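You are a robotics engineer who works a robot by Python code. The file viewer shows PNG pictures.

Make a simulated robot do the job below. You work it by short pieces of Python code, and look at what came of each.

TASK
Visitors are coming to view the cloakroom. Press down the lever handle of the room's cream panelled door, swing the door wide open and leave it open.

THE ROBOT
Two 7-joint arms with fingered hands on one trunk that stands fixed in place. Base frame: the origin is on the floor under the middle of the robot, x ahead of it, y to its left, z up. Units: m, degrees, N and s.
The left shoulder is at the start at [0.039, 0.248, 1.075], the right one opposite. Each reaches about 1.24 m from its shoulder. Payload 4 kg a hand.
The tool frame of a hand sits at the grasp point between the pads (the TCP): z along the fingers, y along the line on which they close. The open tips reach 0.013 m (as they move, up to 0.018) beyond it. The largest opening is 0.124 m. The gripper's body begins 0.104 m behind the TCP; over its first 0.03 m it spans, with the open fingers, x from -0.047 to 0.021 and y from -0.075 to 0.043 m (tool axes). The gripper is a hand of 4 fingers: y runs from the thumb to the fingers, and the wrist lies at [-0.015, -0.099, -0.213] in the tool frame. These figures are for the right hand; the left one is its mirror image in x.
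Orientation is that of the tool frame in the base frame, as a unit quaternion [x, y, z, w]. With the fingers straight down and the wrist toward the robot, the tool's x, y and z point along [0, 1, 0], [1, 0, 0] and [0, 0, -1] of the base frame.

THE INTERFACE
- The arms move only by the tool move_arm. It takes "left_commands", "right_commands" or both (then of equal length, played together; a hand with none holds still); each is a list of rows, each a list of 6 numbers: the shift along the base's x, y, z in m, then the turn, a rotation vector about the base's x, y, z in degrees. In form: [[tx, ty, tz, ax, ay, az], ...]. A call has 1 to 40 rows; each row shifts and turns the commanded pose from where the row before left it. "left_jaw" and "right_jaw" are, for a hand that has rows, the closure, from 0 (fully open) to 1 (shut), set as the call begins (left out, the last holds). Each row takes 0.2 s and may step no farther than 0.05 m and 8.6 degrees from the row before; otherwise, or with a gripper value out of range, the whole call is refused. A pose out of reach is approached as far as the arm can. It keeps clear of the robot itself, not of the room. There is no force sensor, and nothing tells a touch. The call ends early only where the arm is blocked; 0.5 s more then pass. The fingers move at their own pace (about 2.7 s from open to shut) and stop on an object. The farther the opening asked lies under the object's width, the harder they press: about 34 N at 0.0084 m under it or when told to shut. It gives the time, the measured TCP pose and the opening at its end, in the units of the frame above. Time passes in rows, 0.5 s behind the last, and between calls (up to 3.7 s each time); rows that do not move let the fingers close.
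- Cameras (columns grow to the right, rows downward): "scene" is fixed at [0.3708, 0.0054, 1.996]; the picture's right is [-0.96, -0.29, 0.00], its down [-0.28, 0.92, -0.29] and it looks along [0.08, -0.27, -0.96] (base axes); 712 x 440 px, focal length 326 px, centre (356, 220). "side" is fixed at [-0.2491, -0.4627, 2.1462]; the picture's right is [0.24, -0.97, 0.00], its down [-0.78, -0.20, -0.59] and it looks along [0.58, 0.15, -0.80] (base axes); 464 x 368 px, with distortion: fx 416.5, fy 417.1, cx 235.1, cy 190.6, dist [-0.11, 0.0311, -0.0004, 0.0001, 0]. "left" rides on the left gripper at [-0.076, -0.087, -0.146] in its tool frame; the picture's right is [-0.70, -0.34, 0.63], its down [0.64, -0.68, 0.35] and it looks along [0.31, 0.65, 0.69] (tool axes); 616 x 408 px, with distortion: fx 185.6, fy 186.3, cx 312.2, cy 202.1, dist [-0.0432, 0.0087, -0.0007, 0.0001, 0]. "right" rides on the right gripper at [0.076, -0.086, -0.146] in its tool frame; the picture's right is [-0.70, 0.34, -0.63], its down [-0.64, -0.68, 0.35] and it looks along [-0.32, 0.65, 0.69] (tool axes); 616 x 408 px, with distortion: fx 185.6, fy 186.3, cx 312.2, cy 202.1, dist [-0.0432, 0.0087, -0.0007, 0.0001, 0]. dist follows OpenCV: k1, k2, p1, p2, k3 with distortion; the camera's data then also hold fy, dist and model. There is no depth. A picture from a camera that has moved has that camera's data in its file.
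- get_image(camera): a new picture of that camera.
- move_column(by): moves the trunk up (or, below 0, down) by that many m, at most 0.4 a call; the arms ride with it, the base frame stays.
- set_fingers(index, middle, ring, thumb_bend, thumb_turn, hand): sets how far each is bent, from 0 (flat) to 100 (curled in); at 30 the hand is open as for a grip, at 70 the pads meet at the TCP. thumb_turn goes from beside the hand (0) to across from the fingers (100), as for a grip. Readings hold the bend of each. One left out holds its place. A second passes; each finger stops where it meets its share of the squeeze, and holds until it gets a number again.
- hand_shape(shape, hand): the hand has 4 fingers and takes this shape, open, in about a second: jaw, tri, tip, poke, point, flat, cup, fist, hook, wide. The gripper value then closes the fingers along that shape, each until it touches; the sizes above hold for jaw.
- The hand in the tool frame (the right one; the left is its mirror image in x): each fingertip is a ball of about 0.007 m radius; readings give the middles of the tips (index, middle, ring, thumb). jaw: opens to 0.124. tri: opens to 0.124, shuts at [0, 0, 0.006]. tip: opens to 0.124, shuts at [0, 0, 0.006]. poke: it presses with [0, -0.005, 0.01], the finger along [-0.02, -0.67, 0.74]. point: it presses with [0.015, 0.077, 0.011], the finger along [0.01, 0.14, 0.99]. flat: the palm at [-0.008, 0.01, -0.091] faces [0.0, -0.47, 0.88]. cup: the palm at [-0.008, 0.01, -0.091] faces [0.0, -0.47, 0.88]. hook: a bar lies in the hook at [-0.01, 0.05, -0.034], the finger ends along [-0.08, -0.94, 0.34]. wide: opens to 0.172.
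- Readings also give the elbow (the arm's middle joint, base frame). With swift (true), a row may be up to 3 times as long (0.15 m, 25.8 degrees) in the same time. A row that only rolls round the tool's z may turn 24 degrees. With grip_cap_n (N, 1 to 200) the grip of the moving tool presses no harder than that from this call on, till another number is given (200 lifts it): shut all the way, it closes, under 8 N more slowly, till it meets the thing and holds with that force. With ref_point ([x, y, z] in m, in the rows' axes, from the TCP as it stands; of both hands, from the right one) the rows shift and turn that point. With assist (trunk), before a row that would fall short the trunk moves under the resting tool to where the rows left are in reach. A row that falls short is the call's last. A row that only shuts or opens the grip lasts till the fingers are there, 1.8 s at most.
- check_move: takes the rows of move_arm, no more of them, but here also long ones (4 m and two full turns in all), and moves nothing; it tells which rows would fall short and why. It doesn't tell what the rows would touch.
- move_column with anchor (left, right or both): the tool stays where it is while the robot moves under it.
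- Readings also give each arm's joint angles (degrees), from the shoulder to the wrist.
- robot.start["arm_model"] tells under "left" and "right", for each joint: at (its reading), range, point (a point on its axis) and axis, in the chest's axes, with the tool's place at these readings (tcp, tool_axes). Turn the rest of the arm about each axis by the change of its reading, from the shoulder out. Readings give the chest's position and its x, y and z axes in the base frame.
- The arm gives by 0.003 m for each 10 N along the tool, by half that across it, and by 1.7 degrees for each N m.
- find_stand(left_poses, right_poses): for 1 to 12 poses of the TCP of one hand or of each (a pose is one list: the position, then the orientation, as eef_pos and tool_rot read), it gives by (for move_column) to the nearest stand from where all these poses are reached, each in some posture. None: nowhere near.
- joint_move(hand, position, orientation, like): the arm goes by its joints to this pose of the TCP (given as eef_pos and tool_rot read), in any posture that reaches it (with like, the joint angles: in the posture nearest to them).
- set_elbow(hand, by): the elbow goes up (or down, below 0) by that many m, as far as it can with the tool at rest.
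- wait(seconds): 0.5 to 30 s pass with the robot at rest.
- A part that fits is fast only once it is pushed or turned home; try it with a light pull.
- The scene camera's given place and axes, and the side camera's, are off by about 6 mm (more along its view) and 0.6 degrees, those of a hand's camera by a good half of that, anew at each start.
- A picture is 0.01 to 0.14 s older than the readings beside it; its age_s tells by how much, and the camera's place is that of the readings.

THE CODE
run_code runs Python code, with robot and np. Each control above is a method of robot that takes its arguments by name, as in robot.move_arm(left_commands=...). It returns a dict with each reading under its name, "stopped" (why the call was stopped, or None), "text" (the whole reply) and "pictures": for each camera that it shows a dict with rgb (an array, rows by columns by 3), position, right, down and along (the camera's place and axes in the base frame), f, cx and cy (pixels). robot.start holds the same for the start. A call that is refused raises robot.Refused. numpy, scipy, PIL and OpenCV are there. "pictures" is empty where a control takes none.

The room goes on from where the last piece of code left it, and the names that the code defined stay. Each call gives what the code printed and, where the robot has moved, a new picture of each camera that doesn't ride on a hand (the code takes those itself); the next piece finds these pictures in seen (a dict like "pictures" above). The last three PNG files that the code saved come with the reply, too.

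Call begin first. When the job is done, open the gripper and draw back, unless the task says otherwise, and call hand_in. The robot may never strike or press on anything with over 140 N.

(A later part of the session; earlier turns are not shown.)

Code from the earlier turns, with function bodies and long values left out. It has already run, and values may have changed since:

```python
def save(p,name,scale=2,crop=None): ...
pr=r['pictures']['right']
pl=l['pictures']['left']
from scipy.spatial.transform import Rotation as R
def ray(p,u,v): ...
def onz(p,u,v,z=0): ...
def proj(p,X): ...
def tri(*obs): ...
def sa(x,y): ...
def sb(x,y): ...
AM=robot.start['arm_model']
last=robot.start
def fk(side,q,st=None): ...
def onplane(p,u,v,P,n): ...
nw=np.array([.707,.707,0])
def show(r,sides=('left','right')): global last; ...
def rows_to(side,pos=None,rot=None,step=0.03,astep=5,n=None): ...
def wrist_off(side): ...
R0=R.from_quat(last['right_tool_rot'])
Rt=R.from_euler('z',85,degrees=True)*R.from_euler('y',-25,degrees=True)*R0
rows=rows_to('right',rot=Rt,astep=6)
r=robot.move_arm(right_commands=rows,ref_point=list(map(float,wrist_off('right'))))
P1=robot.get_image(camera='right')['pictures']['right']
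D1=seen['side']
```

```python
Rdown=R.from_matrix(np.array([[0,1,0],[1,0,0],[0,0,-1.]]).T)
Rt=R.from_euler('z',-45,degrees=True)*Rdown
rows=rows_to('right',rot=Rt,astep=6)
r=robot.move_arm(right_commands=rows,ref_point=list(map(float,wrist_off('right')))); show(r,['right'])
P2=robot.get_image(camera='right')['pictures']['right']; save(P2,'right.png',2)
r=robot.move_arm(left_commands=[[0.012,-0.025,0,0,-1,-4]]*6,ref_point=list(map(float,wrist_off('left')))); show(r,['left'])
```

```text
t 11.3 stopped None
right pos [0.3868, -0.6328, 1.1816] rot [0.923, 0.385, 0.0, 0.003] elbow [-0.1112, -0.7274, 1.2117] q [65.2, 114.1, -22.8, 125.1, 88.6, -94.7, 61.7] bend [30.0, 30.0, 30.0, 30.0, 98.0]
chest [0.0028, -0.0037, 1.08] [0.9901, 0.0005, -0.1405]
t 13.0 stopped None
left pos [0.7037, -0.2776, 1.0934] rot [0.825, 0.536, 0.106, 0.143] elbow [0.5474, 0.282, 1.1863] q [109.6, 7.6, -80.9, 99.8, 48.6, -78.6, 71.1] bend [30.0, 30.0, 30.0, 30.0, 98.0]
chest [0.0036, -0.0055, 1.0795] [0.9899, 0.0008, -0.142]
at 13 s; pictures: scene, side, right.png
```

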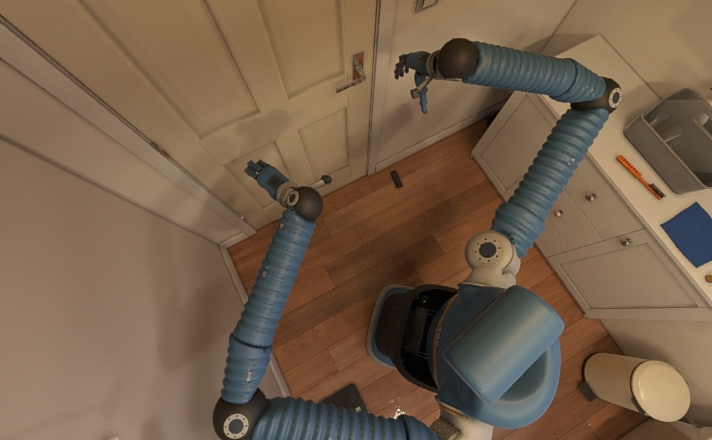

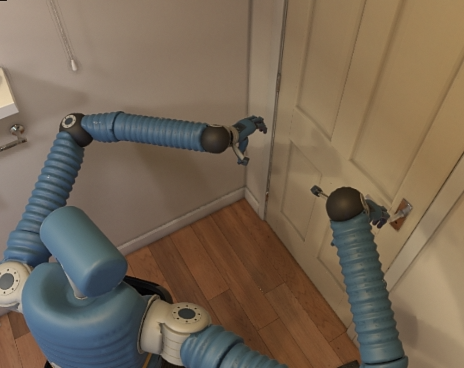

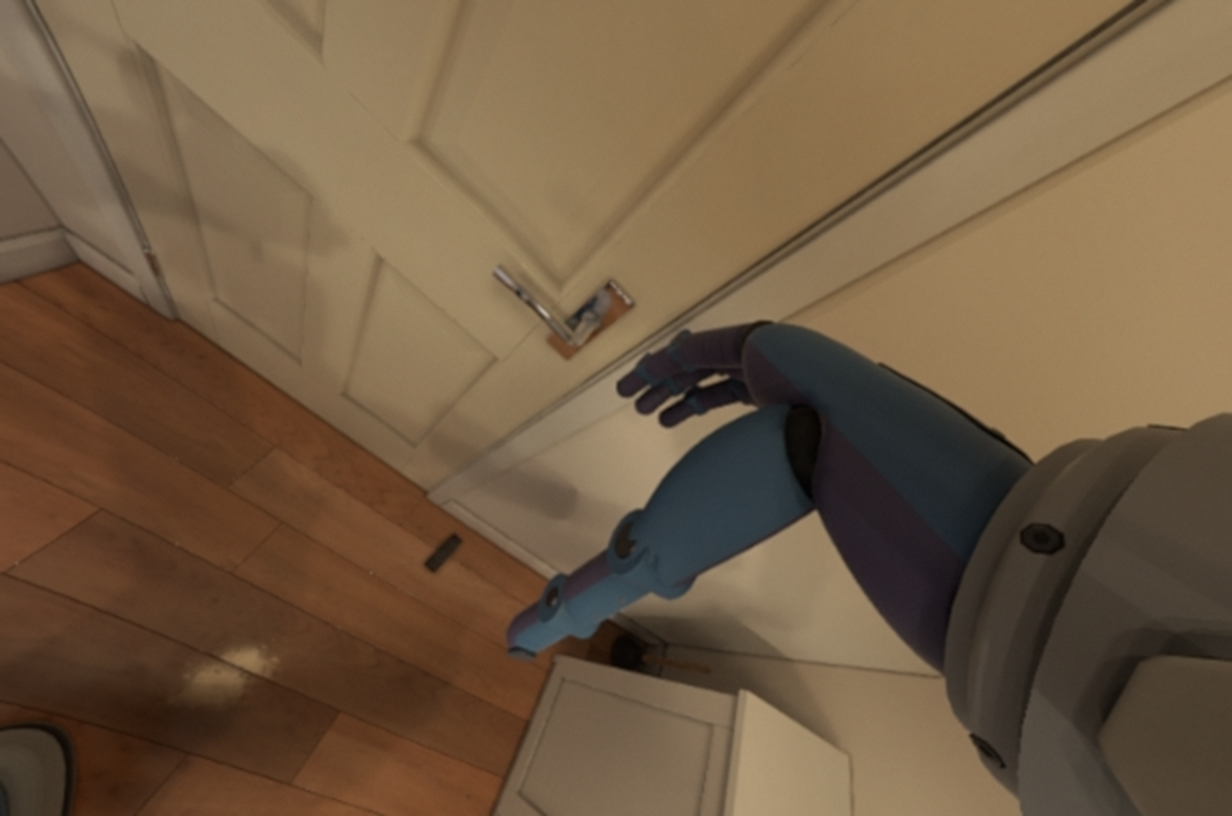

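```python
L2=robot.get_image(camera='left')['pictures']['left']; save(L2,'left.png',2)
q0=np.array(last['left_joint angles'])
WA=[q0,np.array([60,8,-75,95,45,-60,60.]),np.array([15,14,-35,85,30,-40,40.]),np.array([-20,20,-10,85,10,-20,20.])]
for a,b in zip(WA[:-1],WA[1:]):
    for s in (0.33,0.66,1):
        pts,tcp,T=fk('left',a+(b-a)*s)
        print('elb',pts[3],'wr',pts[5],'tcp',tcp,'z',T[:,2],'hinge dist',np.linalg.norm(tcp[:2]-[1.107,-.303]).round(2))
```

```text
elb [0.5585 0.2804 1.0405] wr [ 0.5973 -0.1912  1.1289] tcp [ 0.6982 -0.2923  0.9415] z [ 0.0986 -0.2069 -0.9734] hinge dist 0.41
elb [0.5276 0.2821 0.8969] wr [ 0.6088 -0.1849  0.9808] tcp [ 0.6608 -0.3067  0.7859] z [-0.1286 -0.2869 -0.9493] hinge dist 0.45
elb [0.4552 0.2838 0.764 ] wr [ 0.5787 -0.1774  0.825 ] tcp [ 0.5849 -0.3185  0.6364] z [-0.3364 -0.367  -0.8673] hinge dist 0.52
elb [0.3662 0.305  0.6744] wr [ 0.605  -0.1086  0.735 ] tcp [ 0.6263 -0.274   0.5687] z [-0.3062 -0.5404 -0.7838] hinge dist 0.48
elb [0.2573 0.3276 0.6098] wr [ 0.5971 -0.0133  0.6155] tcp [ 0.6447 -0.18    0.456 ] z [-0.2208 -0.6282 -0.7461] hinge dist 0.48
elb [0.1316 0.3522 0.5744] wr [0.5352 0.107  0.4808] tcp [ 0.6068 -0.0377  0.3093] z [-0.1288 -0.6162 -0.777 ] hinge dist 0.57
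elb [0.0323 0.3741 0.5711] wr [0.4446 0.1905 0.4037] tcp [0.5312 0.0755 0.2172] z [-0.0622 -0.5062 -0.8602] hinge dist 0.69
elb [-0.0651  0.396   0.5882] wr [0.3343 0.2773 0.3472] tcp [0.4266 0.1999 0.1447] z [-0.0361 -0.3385 -0.9403] hinge dist 0.85
elb [-0.159   0.4185  0.6262] wr [0.2065 0.3684 0.317 ] tcp [0.2959 0.334  0.1017] z [-0.0484 -0.1204 -0.9916] hinge dist 1.03
at 13 s; pictures: left.png
```

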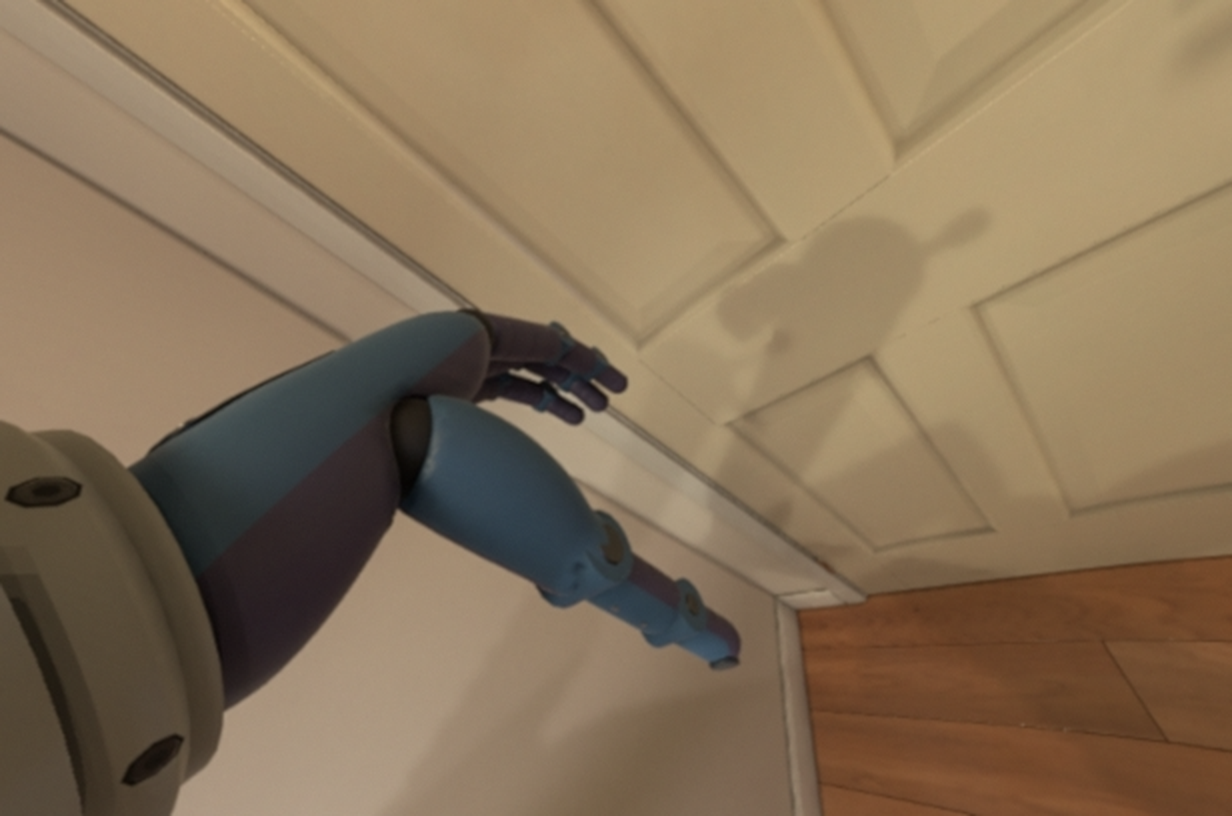

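```python
def poses_to_rows(poses):
    rows=[]
    for (p0,R0),(p1,R1) in zip(poses[:-1],poses[1:]):
        rows.append(list(map(float,np.r_[p1-p0,np.degrees((R1*R0.inv()).as_rotvec())])))
    return rows
def jrows(side,qb,n):
    qa=np.array(last[side+'_joint angles']); ps=[]
    for s in np.linspace(0,1,n+1):
        pts,tcp,T=fk(side,qa+(np.array(qb)-qa)*s); ps.append((tcp,R.from_matrix(T)))
    return poses_to_rows(ps)
rows=jrows('left',[85,8,-78,98,46,-70,65.],10)
r=robot.move_arm(left_commands=rows); show(r,['left'])
```

```text
t 15.6 stopped None
left pos [0.6853, -0.2991, 0.8633] rot [0.856, 0.504, -0.058, 0.099] elbow [0.5538, 0.2912, 1.0334] q [93.1, 8.8, -85.8, 98.1, 50.4, -64.5, 70.8] bend [30.0, 30.0, 30.0, 30.0, 98.0]
chest [0.0026, -0.004, 1.0765] [0.9896, 0.0007, -0.1441]
at 16 s; pictures: scene, side
```

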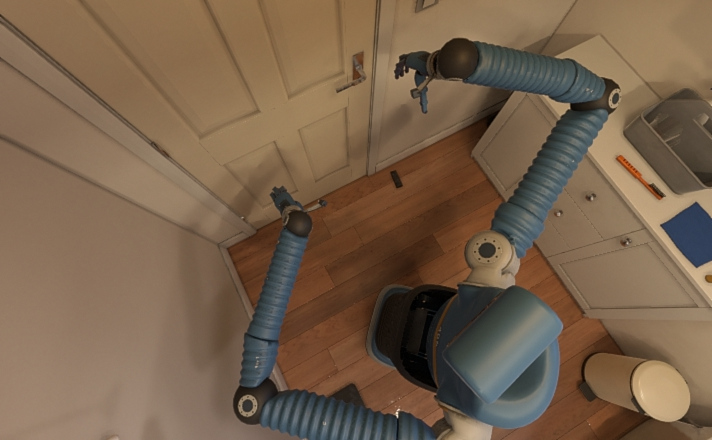

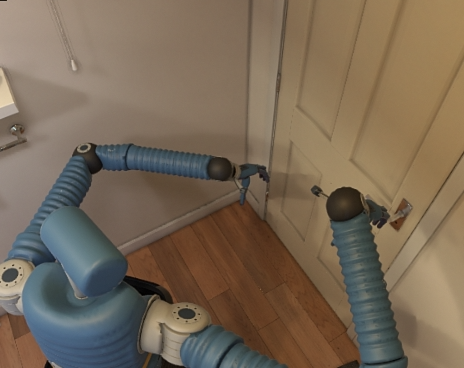

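```python
r=robot.set_elbow(hand='left',by=-0.2); show(r,['left'])
rows=jrows('left',[45,8,-55,98,35,-60,50.],14)
print(np.abs(np.array(rows)).max(0))
r=robot.move_arm(left_commands=rows); show(r,['left'])
```

```text
t 17.5 stopped None
left pos [0.6851, -0.299, 0.8628] rot [0.857, 0.503, -0.061, 0.099] elbow [0.4957, 0.2224, 0.8301] q [67.6, 0.6, -58.1, 98.0, 33.4, -83.5, 48.7] bend [30.0, 30.0, 30.0, 30.0, 98.0]
chest [0.0031, -0.0062, 1.0786] [0.9899, 0.0007, -0.1417]
[0.0051 0.0029 0.0153 1.4086 1.1047 0.4487]
t 20.7 stopped None
left pos [0.6488, -0.2717, 0.6523] rot [0.8, 0.517, -0.244, 0.182] elbow [0.3685, 0.2915, 0.6747] q [45.3, 8.3, -55.2, 97.8, 35.4, -59.4, 50.1] bend [30.0, 30.0, 30.0, 30.0, 98.0]
chest [0.0031, -0.005, 1.0775] [0.9898, 0.0005, -0.1423]
at 21 s; pictures: scene, side
```

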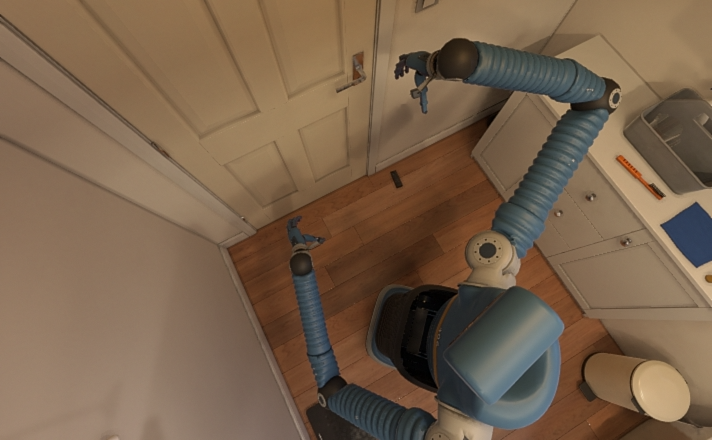

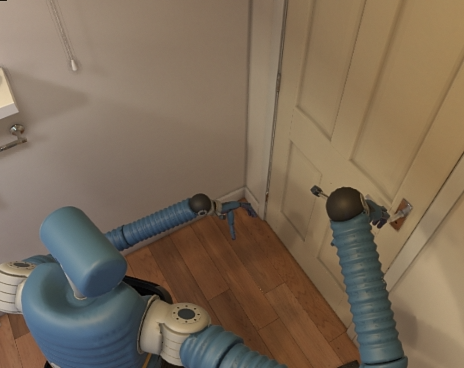

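```python
for qq in ([10,16,-30,108,25,-50,35.],[-22,22,-8,118,15,-40,20.]):
    pts,tcp,T=fk('left',qq); print('elb',pts[3],'wr',pts[5],'tcp',tcp,'z',T[:,2],'hinge dist',np.linalg.norm(tcp[:2]-[1.107,-.303]).round(2))
rows=jrows('left',[10,16,-30,108,25,-50,35.],14)
print(np.abs(np.array(rows)).max(0))
r=robot.move_arm(left_commands=rows); show(r,['left'])
```

```text
elb [0.0884 0.3726 0.5708] wr [0.4917 0.1165 0.6295] tcp [ 0.5822 -0.0317  0.4703] z [-0.0261 -0.5807 -0.8137] hinge dist 0.59
elb [-0.1715  0.4369  0.637 ] wr [0.2846 0.3078 0.5538] tcp [0.4007 0.2392 0.3606] z [ 0.0845 -0.2456 -0.9657] hinge dist 0.89
[0.0095 0.021  0.0142 0.9066 0.1616 1.2665]
t 24.1 stopped None
left pos [0.5843, -0.0312, 0.4649] rot [0.721, 0.623, -0.209, 0.218] elbow [0.1684, 0.4716, 0.6187] q [20.6, 28.3, -46.9, 107.6, 21.4, -43.1, 56.1] bend [30.0, 30.0, 30.0, 30.0, 98.0]
chest [-0.0002, -0.0026, 1.0784] [0.99, 0.0003, -0.1409]
at 24 s; pictures: scene, side
```

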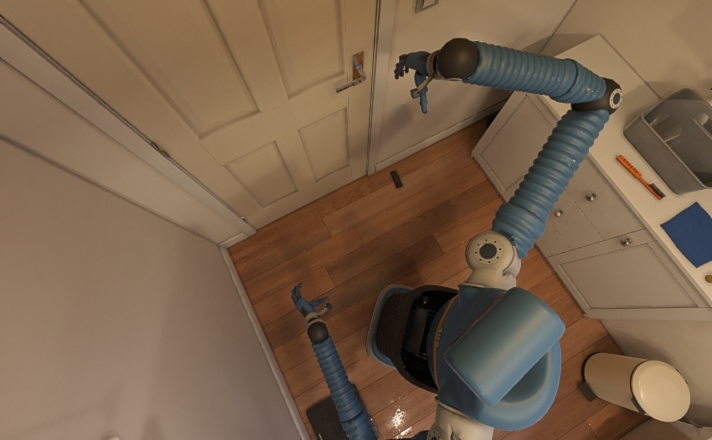

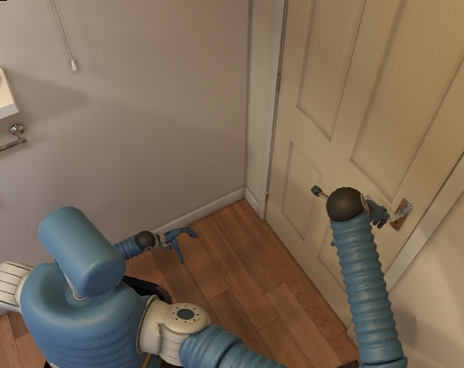

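```python
print(onz(P1,10,70,0.02), onz(P1,22,72,0.08))
Rt=R.from_euler('z',10,degrees=True)*Rdown
rows=rows_to('left',pos=[0.45,0.27,0.40],rot=Rt,step=0.025,astep=4)
r=robot.move_arm(left_commands=rows); show(r,['left'])
L3=robot.get_image(camera='left')['pictures']['left']; save(L3,'left.png',2)
```

```text
[-1.2158  0.958   0.02  ] [-1.1442  0.9344  0.08  ]
t 27.8 stopped None
left pos [0.4488, 0.2676, 0.4024] rot [0.64, 0.769, -0.002, 0.0] elbow [0.0146, 0.608, 0.6994] q [0.4, 46.0, -37.8, 121.4, -4.6, -66.5, 67.3] bend [30.0, 30.0, 30.0, 30.0, 98.0]
chest [-0.0001, -0.0014, 1.0788] [0.9903, 0.0003, -0.1393]
at 28 s; pictures: scene, side, left.png
```

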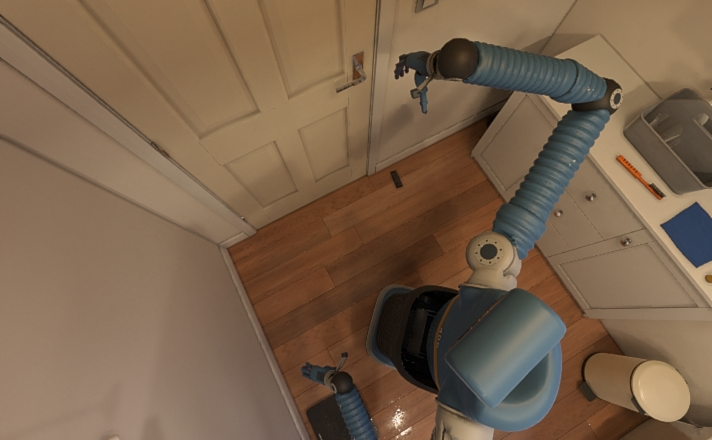

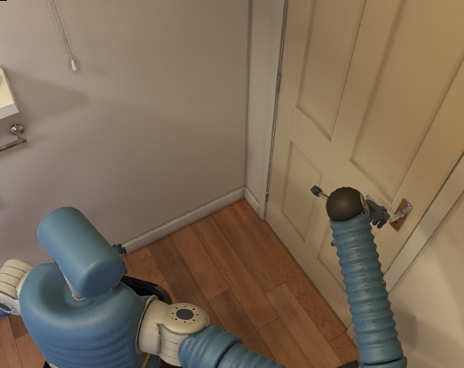

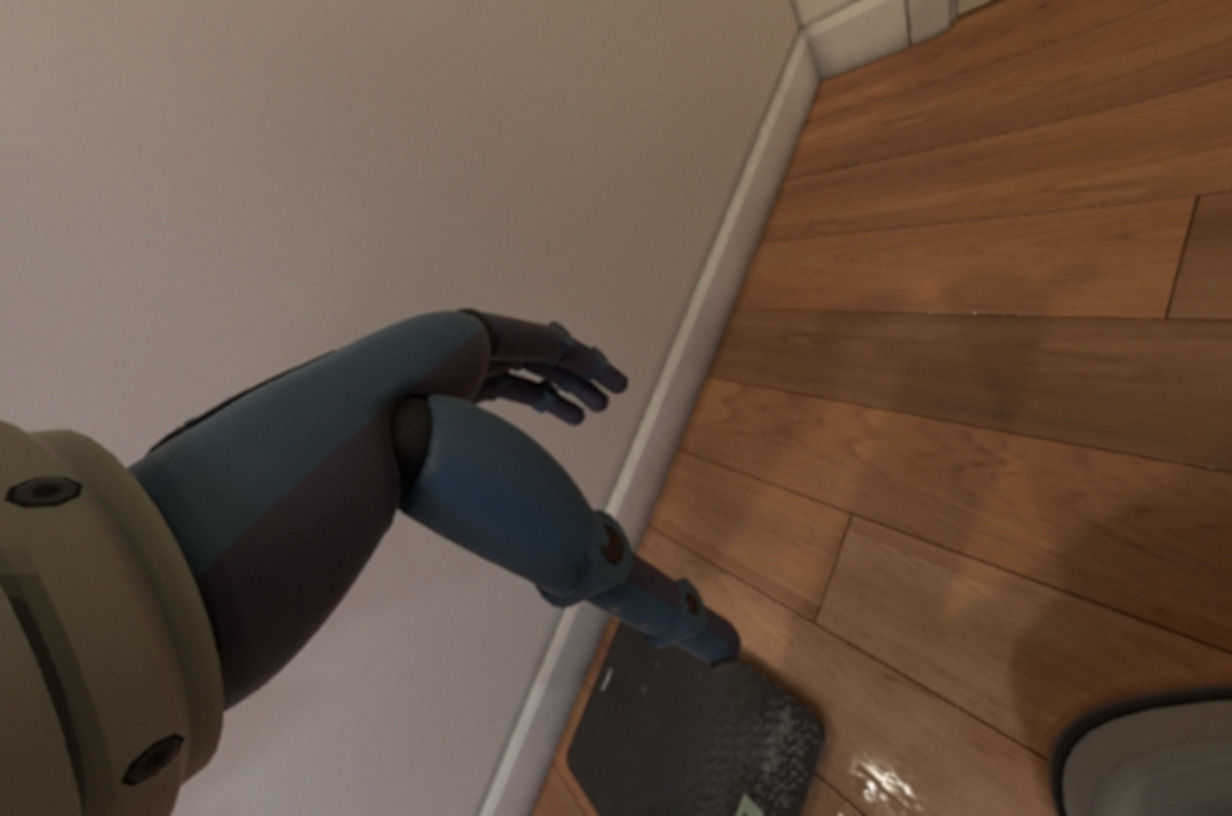

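```python
rows=rows_to('left',pos=[0.29,0.42,0.38],rot=Rdown,step=0.025,astep=4)
r=robot.move_arm(left_commands=rows); show(r,['left'])
Rg=R.from_euler('z',-45,degrees=True)*Rdown
rows=rows_to('right',pos=[0.50,-0.635,1.08],rot=Rg,step=0.02,astep=4)
r=robot.move_arm(right_commands=rows); show(r,['right'])
P3=robot.get_image(camera='right')['pictures']['right']; save(P3,'right.png',2)
```

```text
t 30.5 stopped None
left pos [0.293, 0.4196, 0.3788] rot [0.707, 0.707, 0.004, 0.0] elbow [-0.0498, 0.7271, 0.8892] q [-26.6, 68.8, -29.0, 123.4, -18.3, -41.6, 84.9] bend [30.0, 30.0, 30.0, 30.0, 98.0]
chest [0.0001, -0.0011, 1.0774] [0.9903, 0.0001, -0.139]
t 32.6 stopped None
right pos [0.496, -0.6334, 1.0788] rot [0.924, 0.383, -0.002, 0.002] elbow [-0.0105, -0.7595, 1.1693] q [54.3, 102.7, -24.4, 122.9, 74.8, -91.1, 68.1] bend [30.0, 30.0, 30.0, 30.0, 98.0]
chest [-0.0003, -0.0004, 1.0791] [0.9902, 0.0, -0.1395]
at 33 s; pictures: scene, side, right.png
```

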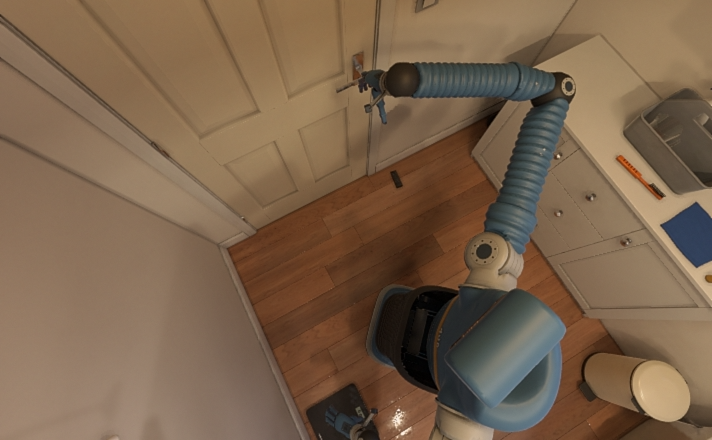

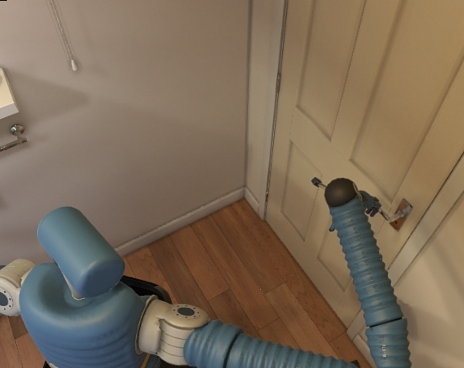

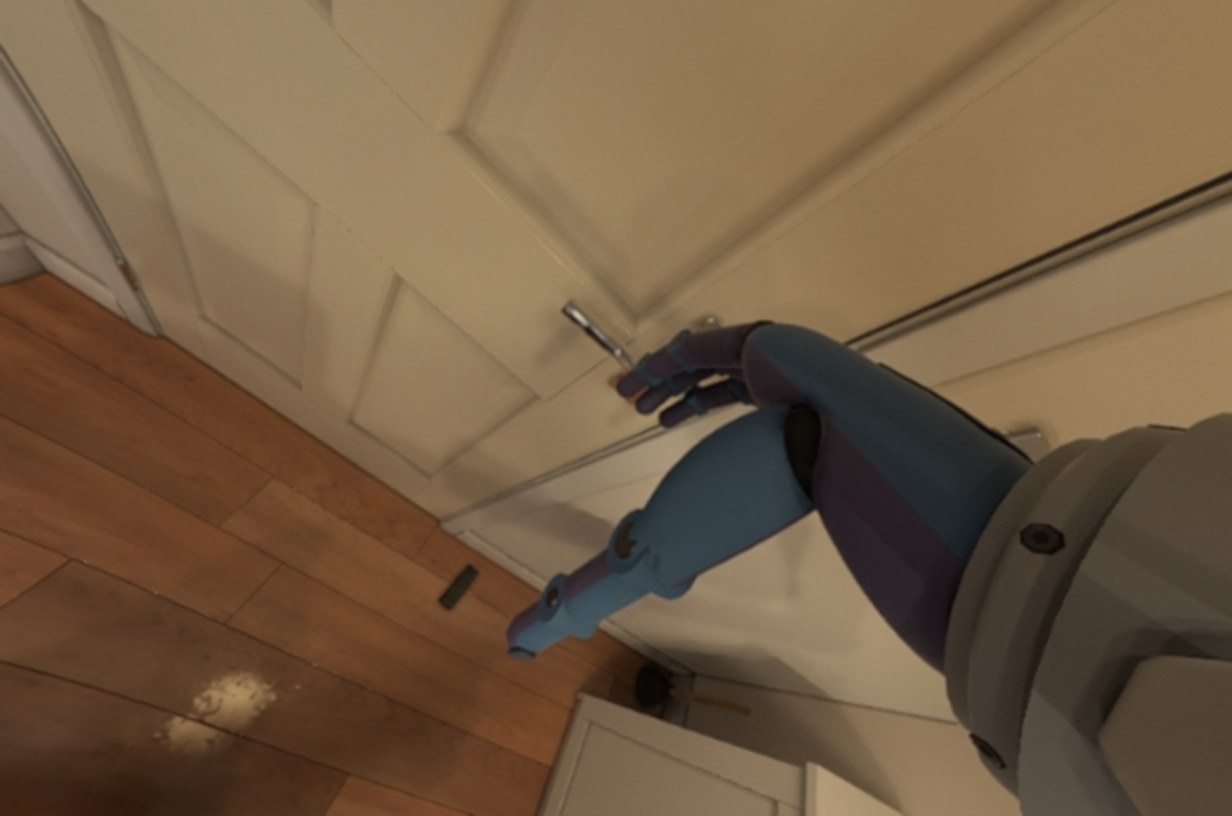

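```python
r=robot.move_arm(right_commands=rows_to('right',pos=[0.42,-0.74,1.07],rot=Rg,step=0.02)); show(r,['right'])
P4=robot.get_image(camera='right')['pictures']['right']; save(P4,'a.png',2)
r=robot.move_arm(right_commands=rows_to('right',pos=[0.475,-0.675,0.93],rot=Rg,step=0.02)); show(r,['right'])
P5=robot.get_image(camera='right')['pictures']['right']; save(P5,'b.png',2)
```

```text
t 35.3 stopped None
right pos [0.4231, -0.7412, 1.0684] rot [0.924, 0.383, 0.003, -0.004] elbow [-0.1356, -0.7189, 1.2199] q [64.5, 118.6, -43.8, 119.3, 81.6, -73.7, 56.1] bend [30.0, 30.0, 30.0, 30.0, 98.0]
chest [-0.0008, -0.0004, 1.0788] [0.9903, 0.0, -0.1393]
t 37.7 stopped None
right pos [0.4742, -0.674, 0.9302] rot [0.924, 0.383, -0.001, 0.0] elbow [-0.0666, -0.743, 1.1975] q [58.1, 110.8, -50.4, 126.8, 66.0, -70.0, 73.5] bend [30.0, 30.0, 30.0, 30.0, 98.0]
chest [-0.0006, -0.0003, 1.0788] [0.9902, 0.0001, -0.1395]
at 38 s; pictures: scene, side, a.png, b.png
```

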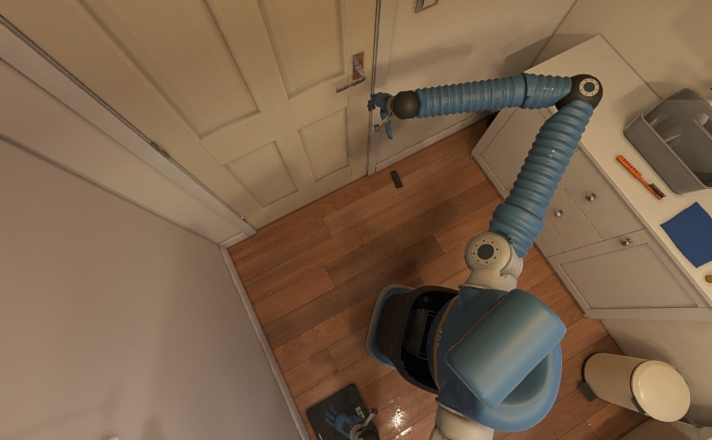

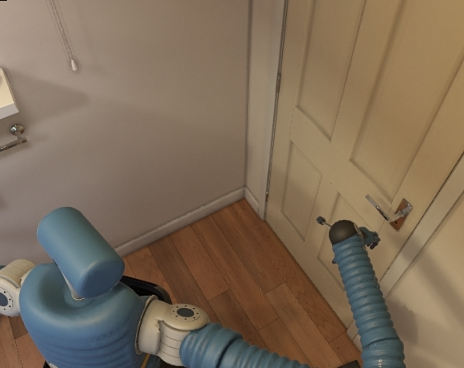

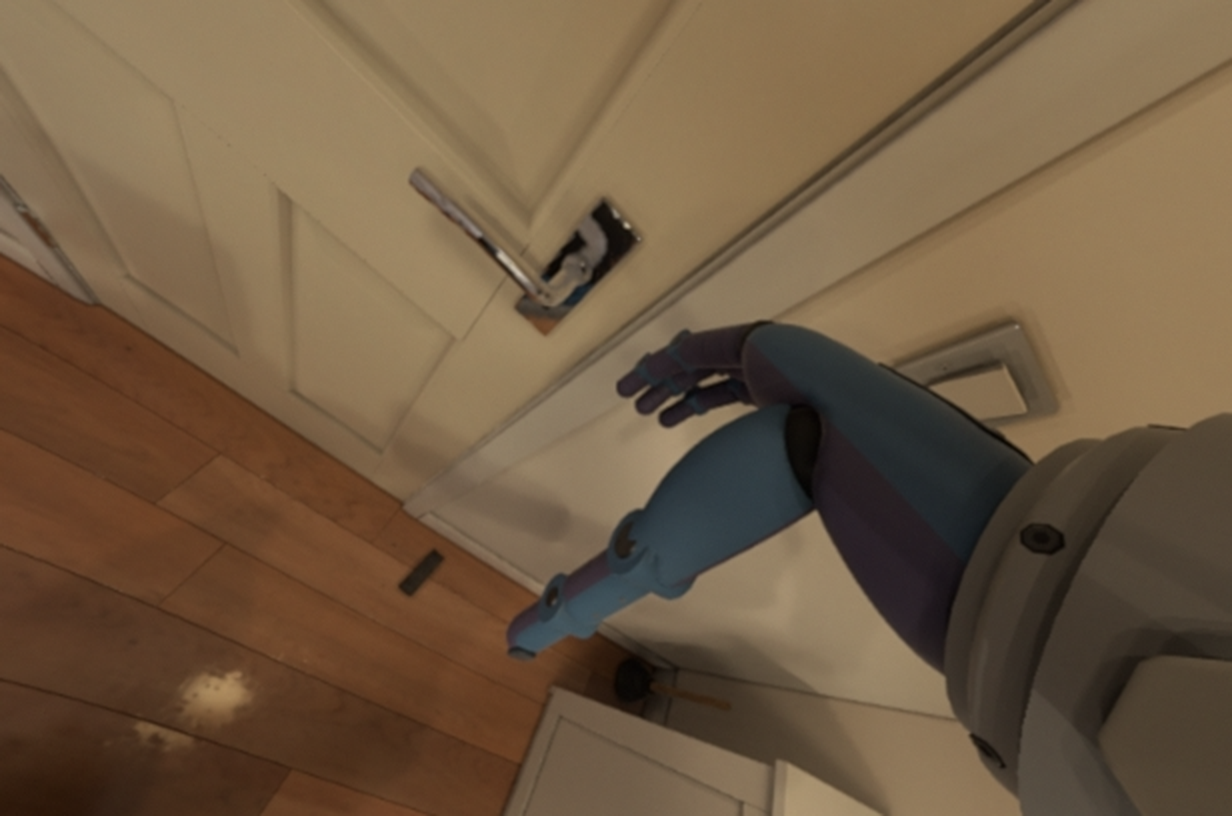

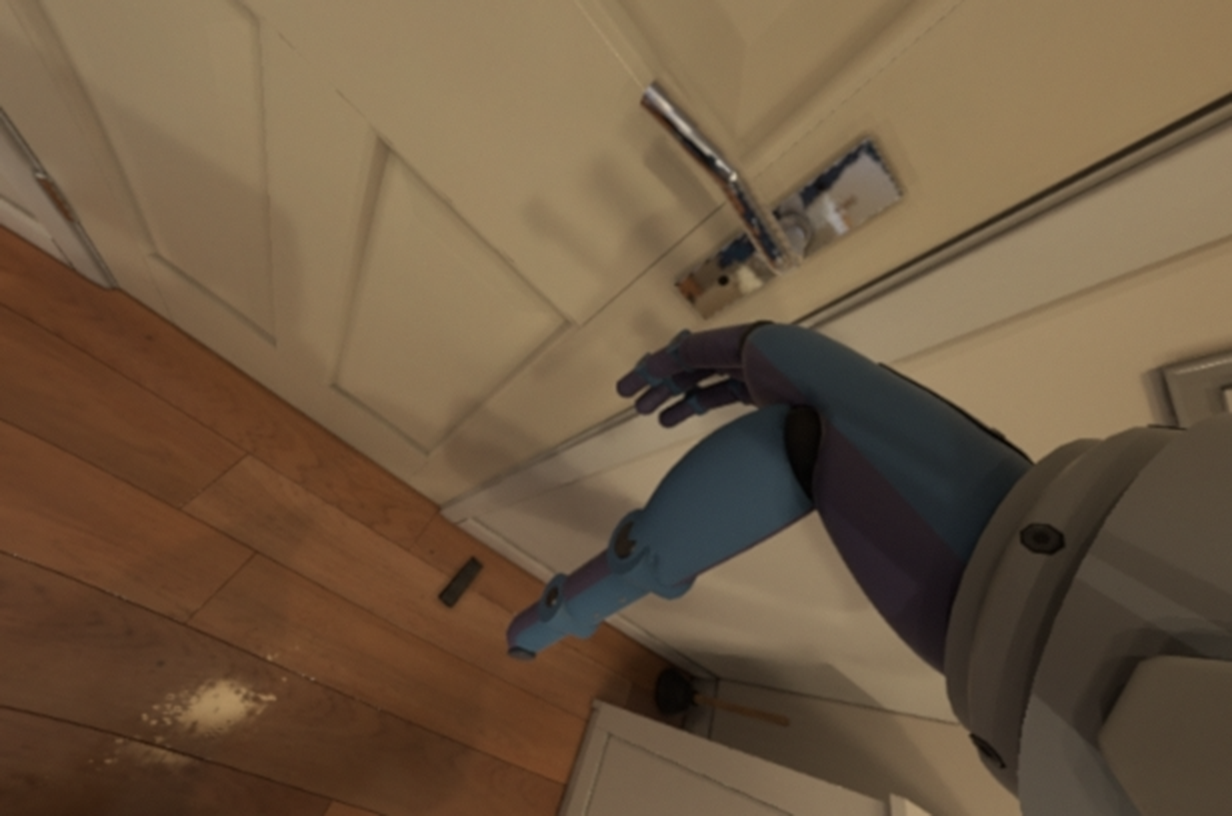

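```python
save(P2,'a.png',8,(230,115,340,195))
save(P4,'b.png',8,(195,75,335,180))
save(P5,'c.png',8,(310,30,460,170))
```

```text
at 38 s; pictures: a.png, b.png, c.png
```

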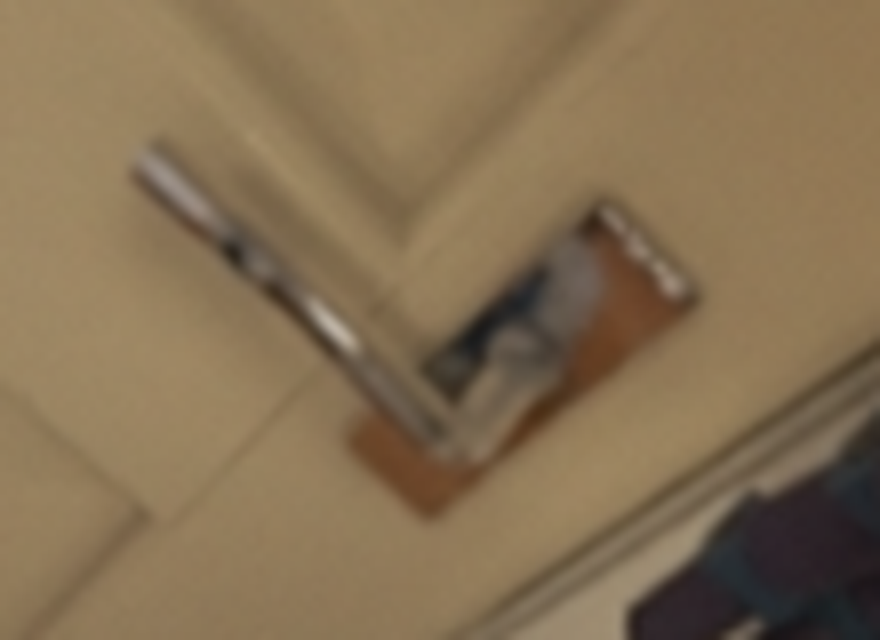

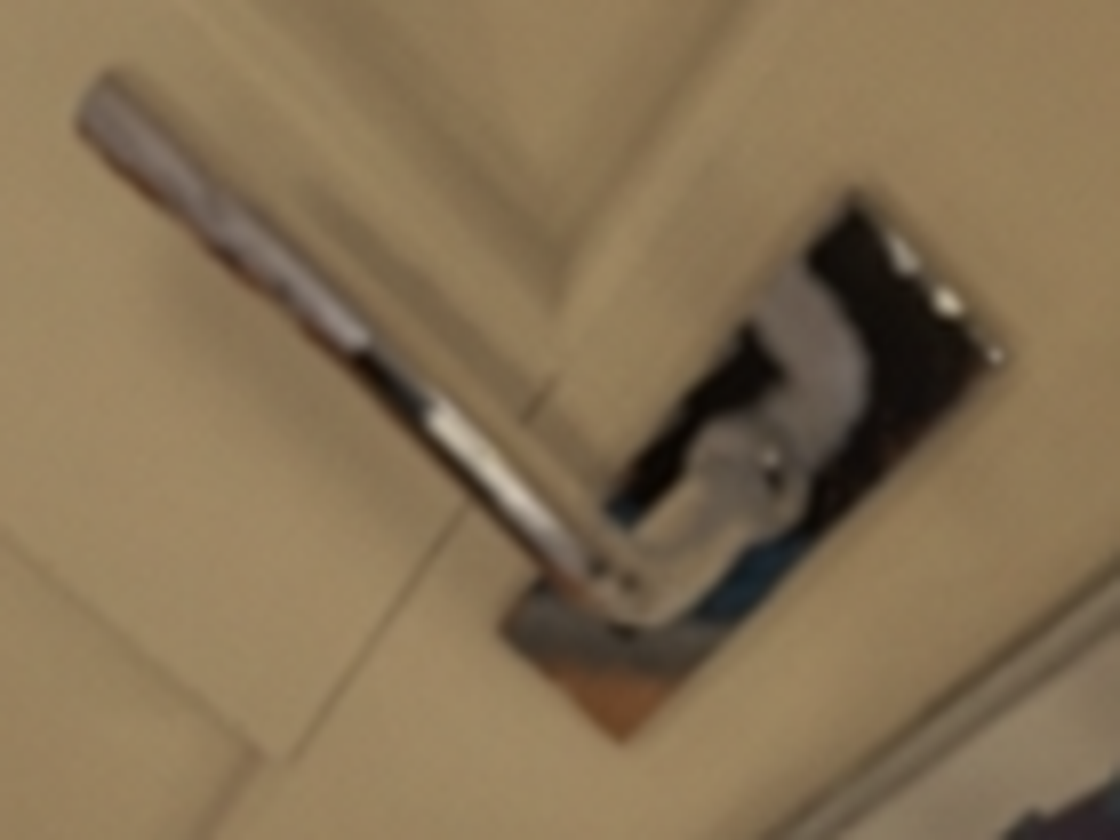

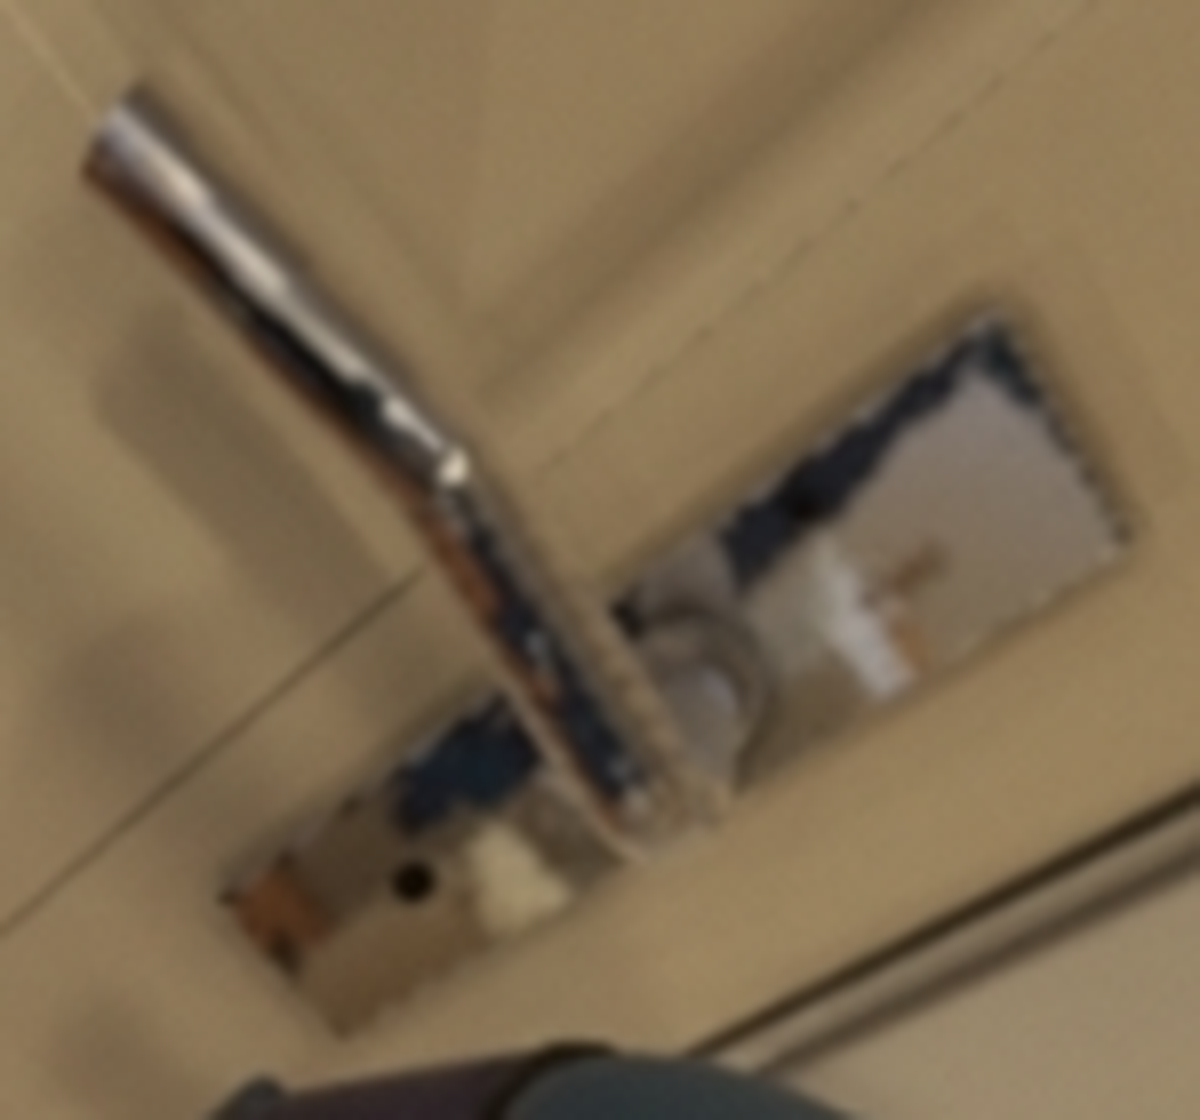

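```python
def cr(p,x0,y0,s): return lambda x,y:(p,x0+x/s-0.5,y0+y/s-0.5)
a=cr(P2,230,115,8);b=cr(P4,195,75,8);c=cr(P5,310,30,8)
h=lambda p,x,y:(p,x/2-0.5,y/2-0.5)
tt=np.array([1,1,0])/2**.5; nn=np.array([-1,1,0])/2**.5
F={}
F['tip']=tri(a(143,157),b(95,95),c(108,128),h(P3,567,306))
F['bend']=tri(a(462,445),b(640,595),c(665,810))
F['root']=tri(a(520,362),b(745,478),c(680,700))
F['TL']=tri(a(603,198),b(853,187),c(990,315))
F['TR']=tri(a(700,298),b(1010,360),c(1135,540))
F['BL']=tri(a(345,440),b(497,628),c(218,897))
F['BR']=tri(a(430,522),b(622,747),c(343,1040))
F['railcorner']=tri(a(165,528),b(287,765),h(P5,579,327),h(P3,546,401))
F['hinge_low']=tri(h(P2,152,262),h(P3,127,273),h(P4,37,226),h(P5,57,197),h(pl,850,337),h(L2,826,563))
F['hinge_mid']=tri(h(pr,612,75),h(P1,850,724),h(pl,708,32))
F['pc']=tri(h(pr,612,160),h(L2,638,347),h(P1,829,791))
F['pc3']=tri(h(P2,414,142),h(P3,450,132),h(L2,895,163))
for k,(X,e) in F.items(): print(k,X,'t %.4f n %.4f'%(X@tt,X@nn),np.round(e,4))
```

```text
tip [ 0.65   -0.6929  1.0123] t -0.0304 n -0.9496 [0.0008 0.0019 0.0013 0.0016]
bend [ 0.5704 -0.777   1.0149] t -0.1461 n -0.9528 [0.0004 0.0006 0.0002]
root [ 0.6025 -0.8085  1.0154] t -0.1457 n -0.9978 [0.0011 0.0009 0.0013]
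TL [ 0.621  -0.8006  1.0737] t -0.1270 n -1.0052 [0.0009 0.0009 0.0017]
TR [ 0.5917 -0.8277  1.0754] t -0.1669 n -1.0036 [0.0013 0.0005 0.0013]
BL [ 0.6212 -0.7991  0.9247] t -0.1258 n -1.0043 [0.0009 0.0008 0.0015]
BR [ 0.5911 -0.8272  0.9252] t -0.1670 n -1.0029 [0.0007 0.0006 0.0008]
railcorner [ 0.64   -0.7838  0.8121] t -0.1017 n -1.0068 [0.0007 0.0018 0.0006 0.0008]
hinge_low [ 1.093  -0.3073  0.2828] t 0.5556 n -0.9902 [0.0026 0.0052 0.0012 0.0053 0.0018 0.0047]
hinge_mid [ 1.0846 -0.2993  1.068 ] t 0.5553 n -0.9785 [0.0111 0.0075 0.0037]
pc [ 0.9962 -0.3909  1.0236] t 0.4280 n -0.9808 [0.0022 0.0056 0.0053]
pc3 [ 0.7969 -0.6223  1.0106] t 0.1235 n -1.0035 [0.0025 0.0025 0.0007]
at 38 s; pictures: none, as the robot has not moved
```

```python
def W(t,n,z): return t*tt+n*nn+np.array([0,0,z])
def TN(X): X=np.array(X); return np.array([X@tt,X@nn,X[2]])
for i,X in enumerate(last['right_fingertips']):
    Xw=np.array(last['right_eef_pos'])+R.from_quat(last['right_tool_rot']).apply(X); print(i,proj(P5,Xw)*2+1)
r=robot.move_arm(right_commands=rows_to('right',pos=W(-0.062,-0.79,1.07),rot=Rg,step=0.02)); show(r,['right'])
r=robot.hand_shape(shape='hook',hand='right'); show(r,['right']); print(r['right_fingertips'],r['right_grip_width'])
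P6=robot.get_image(camera='right')['pictures']['right']; save(P6,'a.png',2)
save(robot.get_image(camera='side')['pictures']['side'],'b.png',6,(300,150,440,260))
```

```text
0 [[631.53   385.2538]]
1 [[651.2041 403.8519]]
2 [[675.2143 417.2084]]
3 [[534.3641 635.764 ]]
t 40.5 stopped None
right pos [0.5158, -0.6045, 1.0723] rot [0.924, 0.383, -0.002, -0.001] elbow [0.0502, -0.7661, 1.1117] q [60.5, 93.1, -26.2, 123.6, 70.0, -100.6, 69.3] bend [30.0, 30.0, 30.0, 30.0, 98.0]
chest [-0.0, -0.0002, 1.0793] [0.9902, 0.0002, -0.1396]
t 42.1 stopped None
right pos [0.5155, -0.6046, 1.0725] rot [0.924, 0.383, -0.002, -0.001] elbow [0.0478, -0.7657, 1.1089] q [60.5, 93.2, -26.2, 123.6, 70.1, -100.6, 69.3] bend [53.0, 49.0, 55.0, 100.0, 13.0]
chest [-0.0, -0.0002, 1.0793] [0.9902, 0.0001, -0.1396]
[[0.0078, 0.0408, -0.0138], [-0.0107, 0.0446, -0.0068], [-0.0281, 0.0377, -0.0152], [0.0569, 0.0694, -0.0477]] 0.0398
at 42 s; pictures: scene, side, a.png, b.png
```

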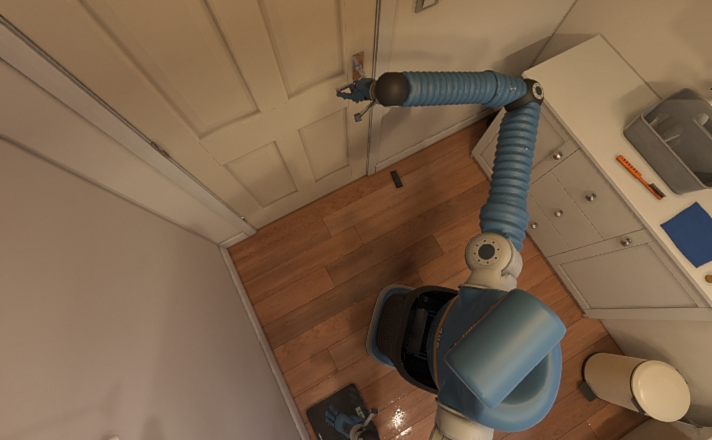

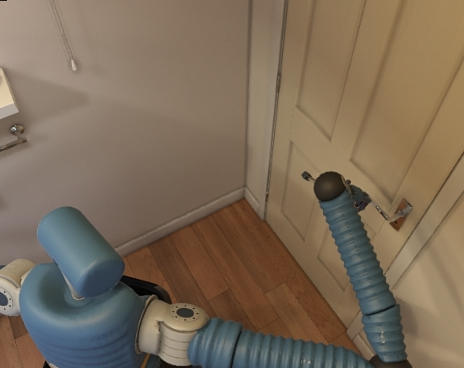

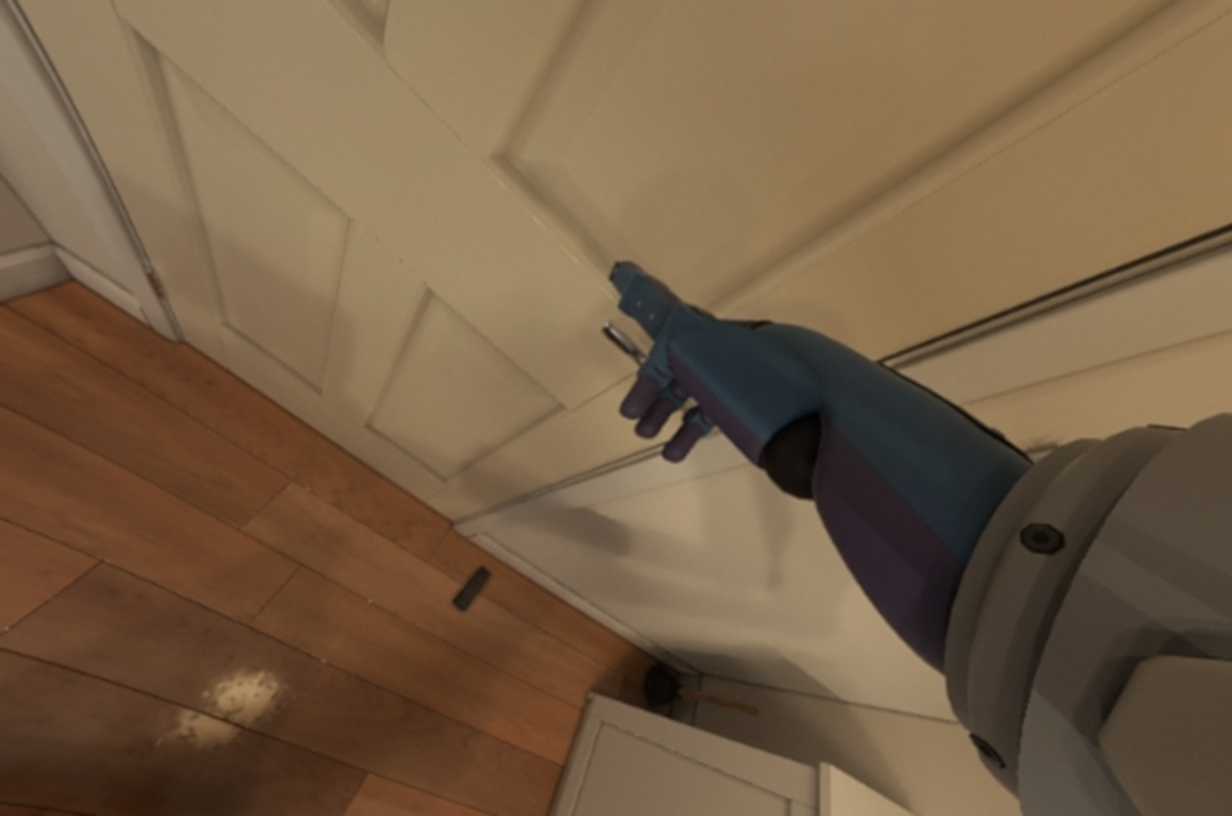

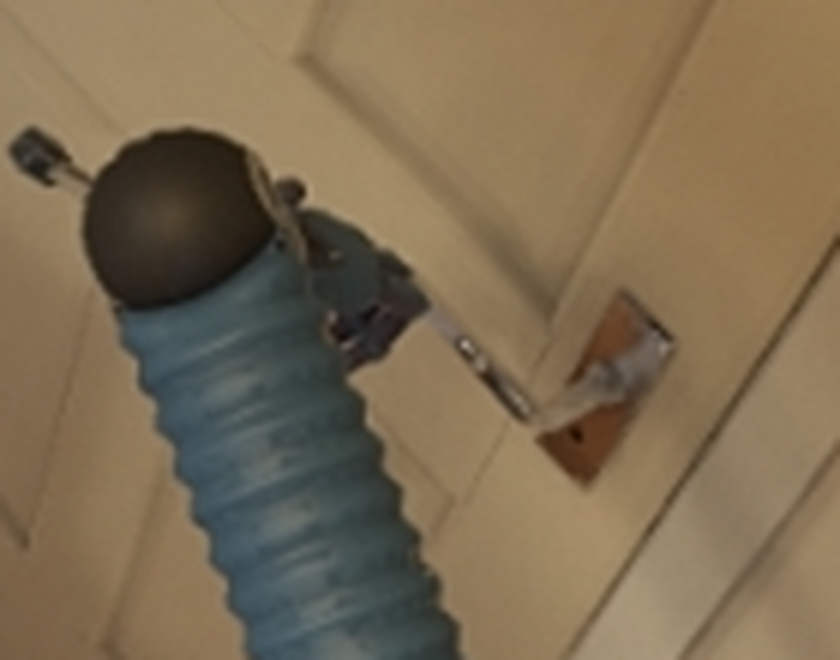

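```python
from scipy.optimize import least_squares
HING=W(0.565,-0.995,0); SP=W(-0.1465,-0.951,1.015)
BAR=np.array([-0.009,0.05,-0.034])
def doorR(th): return R.from_euler('z',-th,degrees=True)
def onDoor(X,th): return HING+doorR(th).apply(np.array(X)-HING)
def grip_pose(pitch,phi,th,arm=0.075,off=np.zeros(3),roll=None):
    # phi: lever angle (tip down); off: (t,n,z) offset in the lever's frame
    Rl=R.from_rotvec(nn*np.radians(phi))
    Rr=R.from_rotvec(nn*np.radians(phi if roll is None else roll))
    Rh=Rr*R.from_rotvec(-tt*np.radians(pitch))*Rg
    B=SP+Rl.apply(W(arm+off[0],off[1],0.003+off[2]))
    Rh=doorR(th)*Rh; B=onDoor(B,th)
    return B-Rh.apply(BAR),Rh
p,Rh=grip_pose(25,0,0); print(TN(p),TN(Rh.as_matrix()[:,2]),TN(Rh.as_matrix()[:,0]))
p,Rh=grip_pose(25,40,0); print(TN(p),TN(Rh.as_matrix()[:,2]),TN(Rh.as_matrix()[:,0]))
def ik(side,p,Rh,q0,st=None,ez=None):
    rng=np.array(AM[side]['range'])
    def f(q):
        pts,tcp,T=fk(side,q,st)
        e=[(tcp-p)*100,(R.from_matrix(T)*Rh.inv()).as_rotvec()*30,(q-q0)*0.0005]
        if ez is not None: e.append([(pts[3][2]-ez)*5])
        return np.concatenate(e)
    s=least_squares(f,np.clip(q0,rng[:,0]+.1,rng[:,1]-.1),bounds=(rng[:,0],rng[:,1]))
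    return s.x,np.linalg.norm(s.fun[:6])
def door_clear(pts,th):
    # horizontal distance of the arm's centre line from the door leaf
    P=np.concatenate([np.linspace(pts[i],pts[i+1],12) for i in (1,2,3,4,5)])
    Q=np.array([TN(onDoor(x,-th)) for x in P])
    dt=np.maximum(np.maximum(-0.21-Q[:,0],Q[:,0]-0.565),0); dn=np.maximum(np.maximum(-1.047-Q[:,1],Q[:,1]+1.007),0)
    return np.hypot(dt,dn).min()
```

```text
[-0.0625 -0.9201  0.9661] [ 0.     -0.4226 -0.9063] [ 1.  0. -0.]
[-0.1136 -0.9201  0.9235] [-0.5826 -0.4226 -0.6943] [ 0.766  -0.     -0.6428]
at 42 s; pictures: none, as the robot has not moved
```

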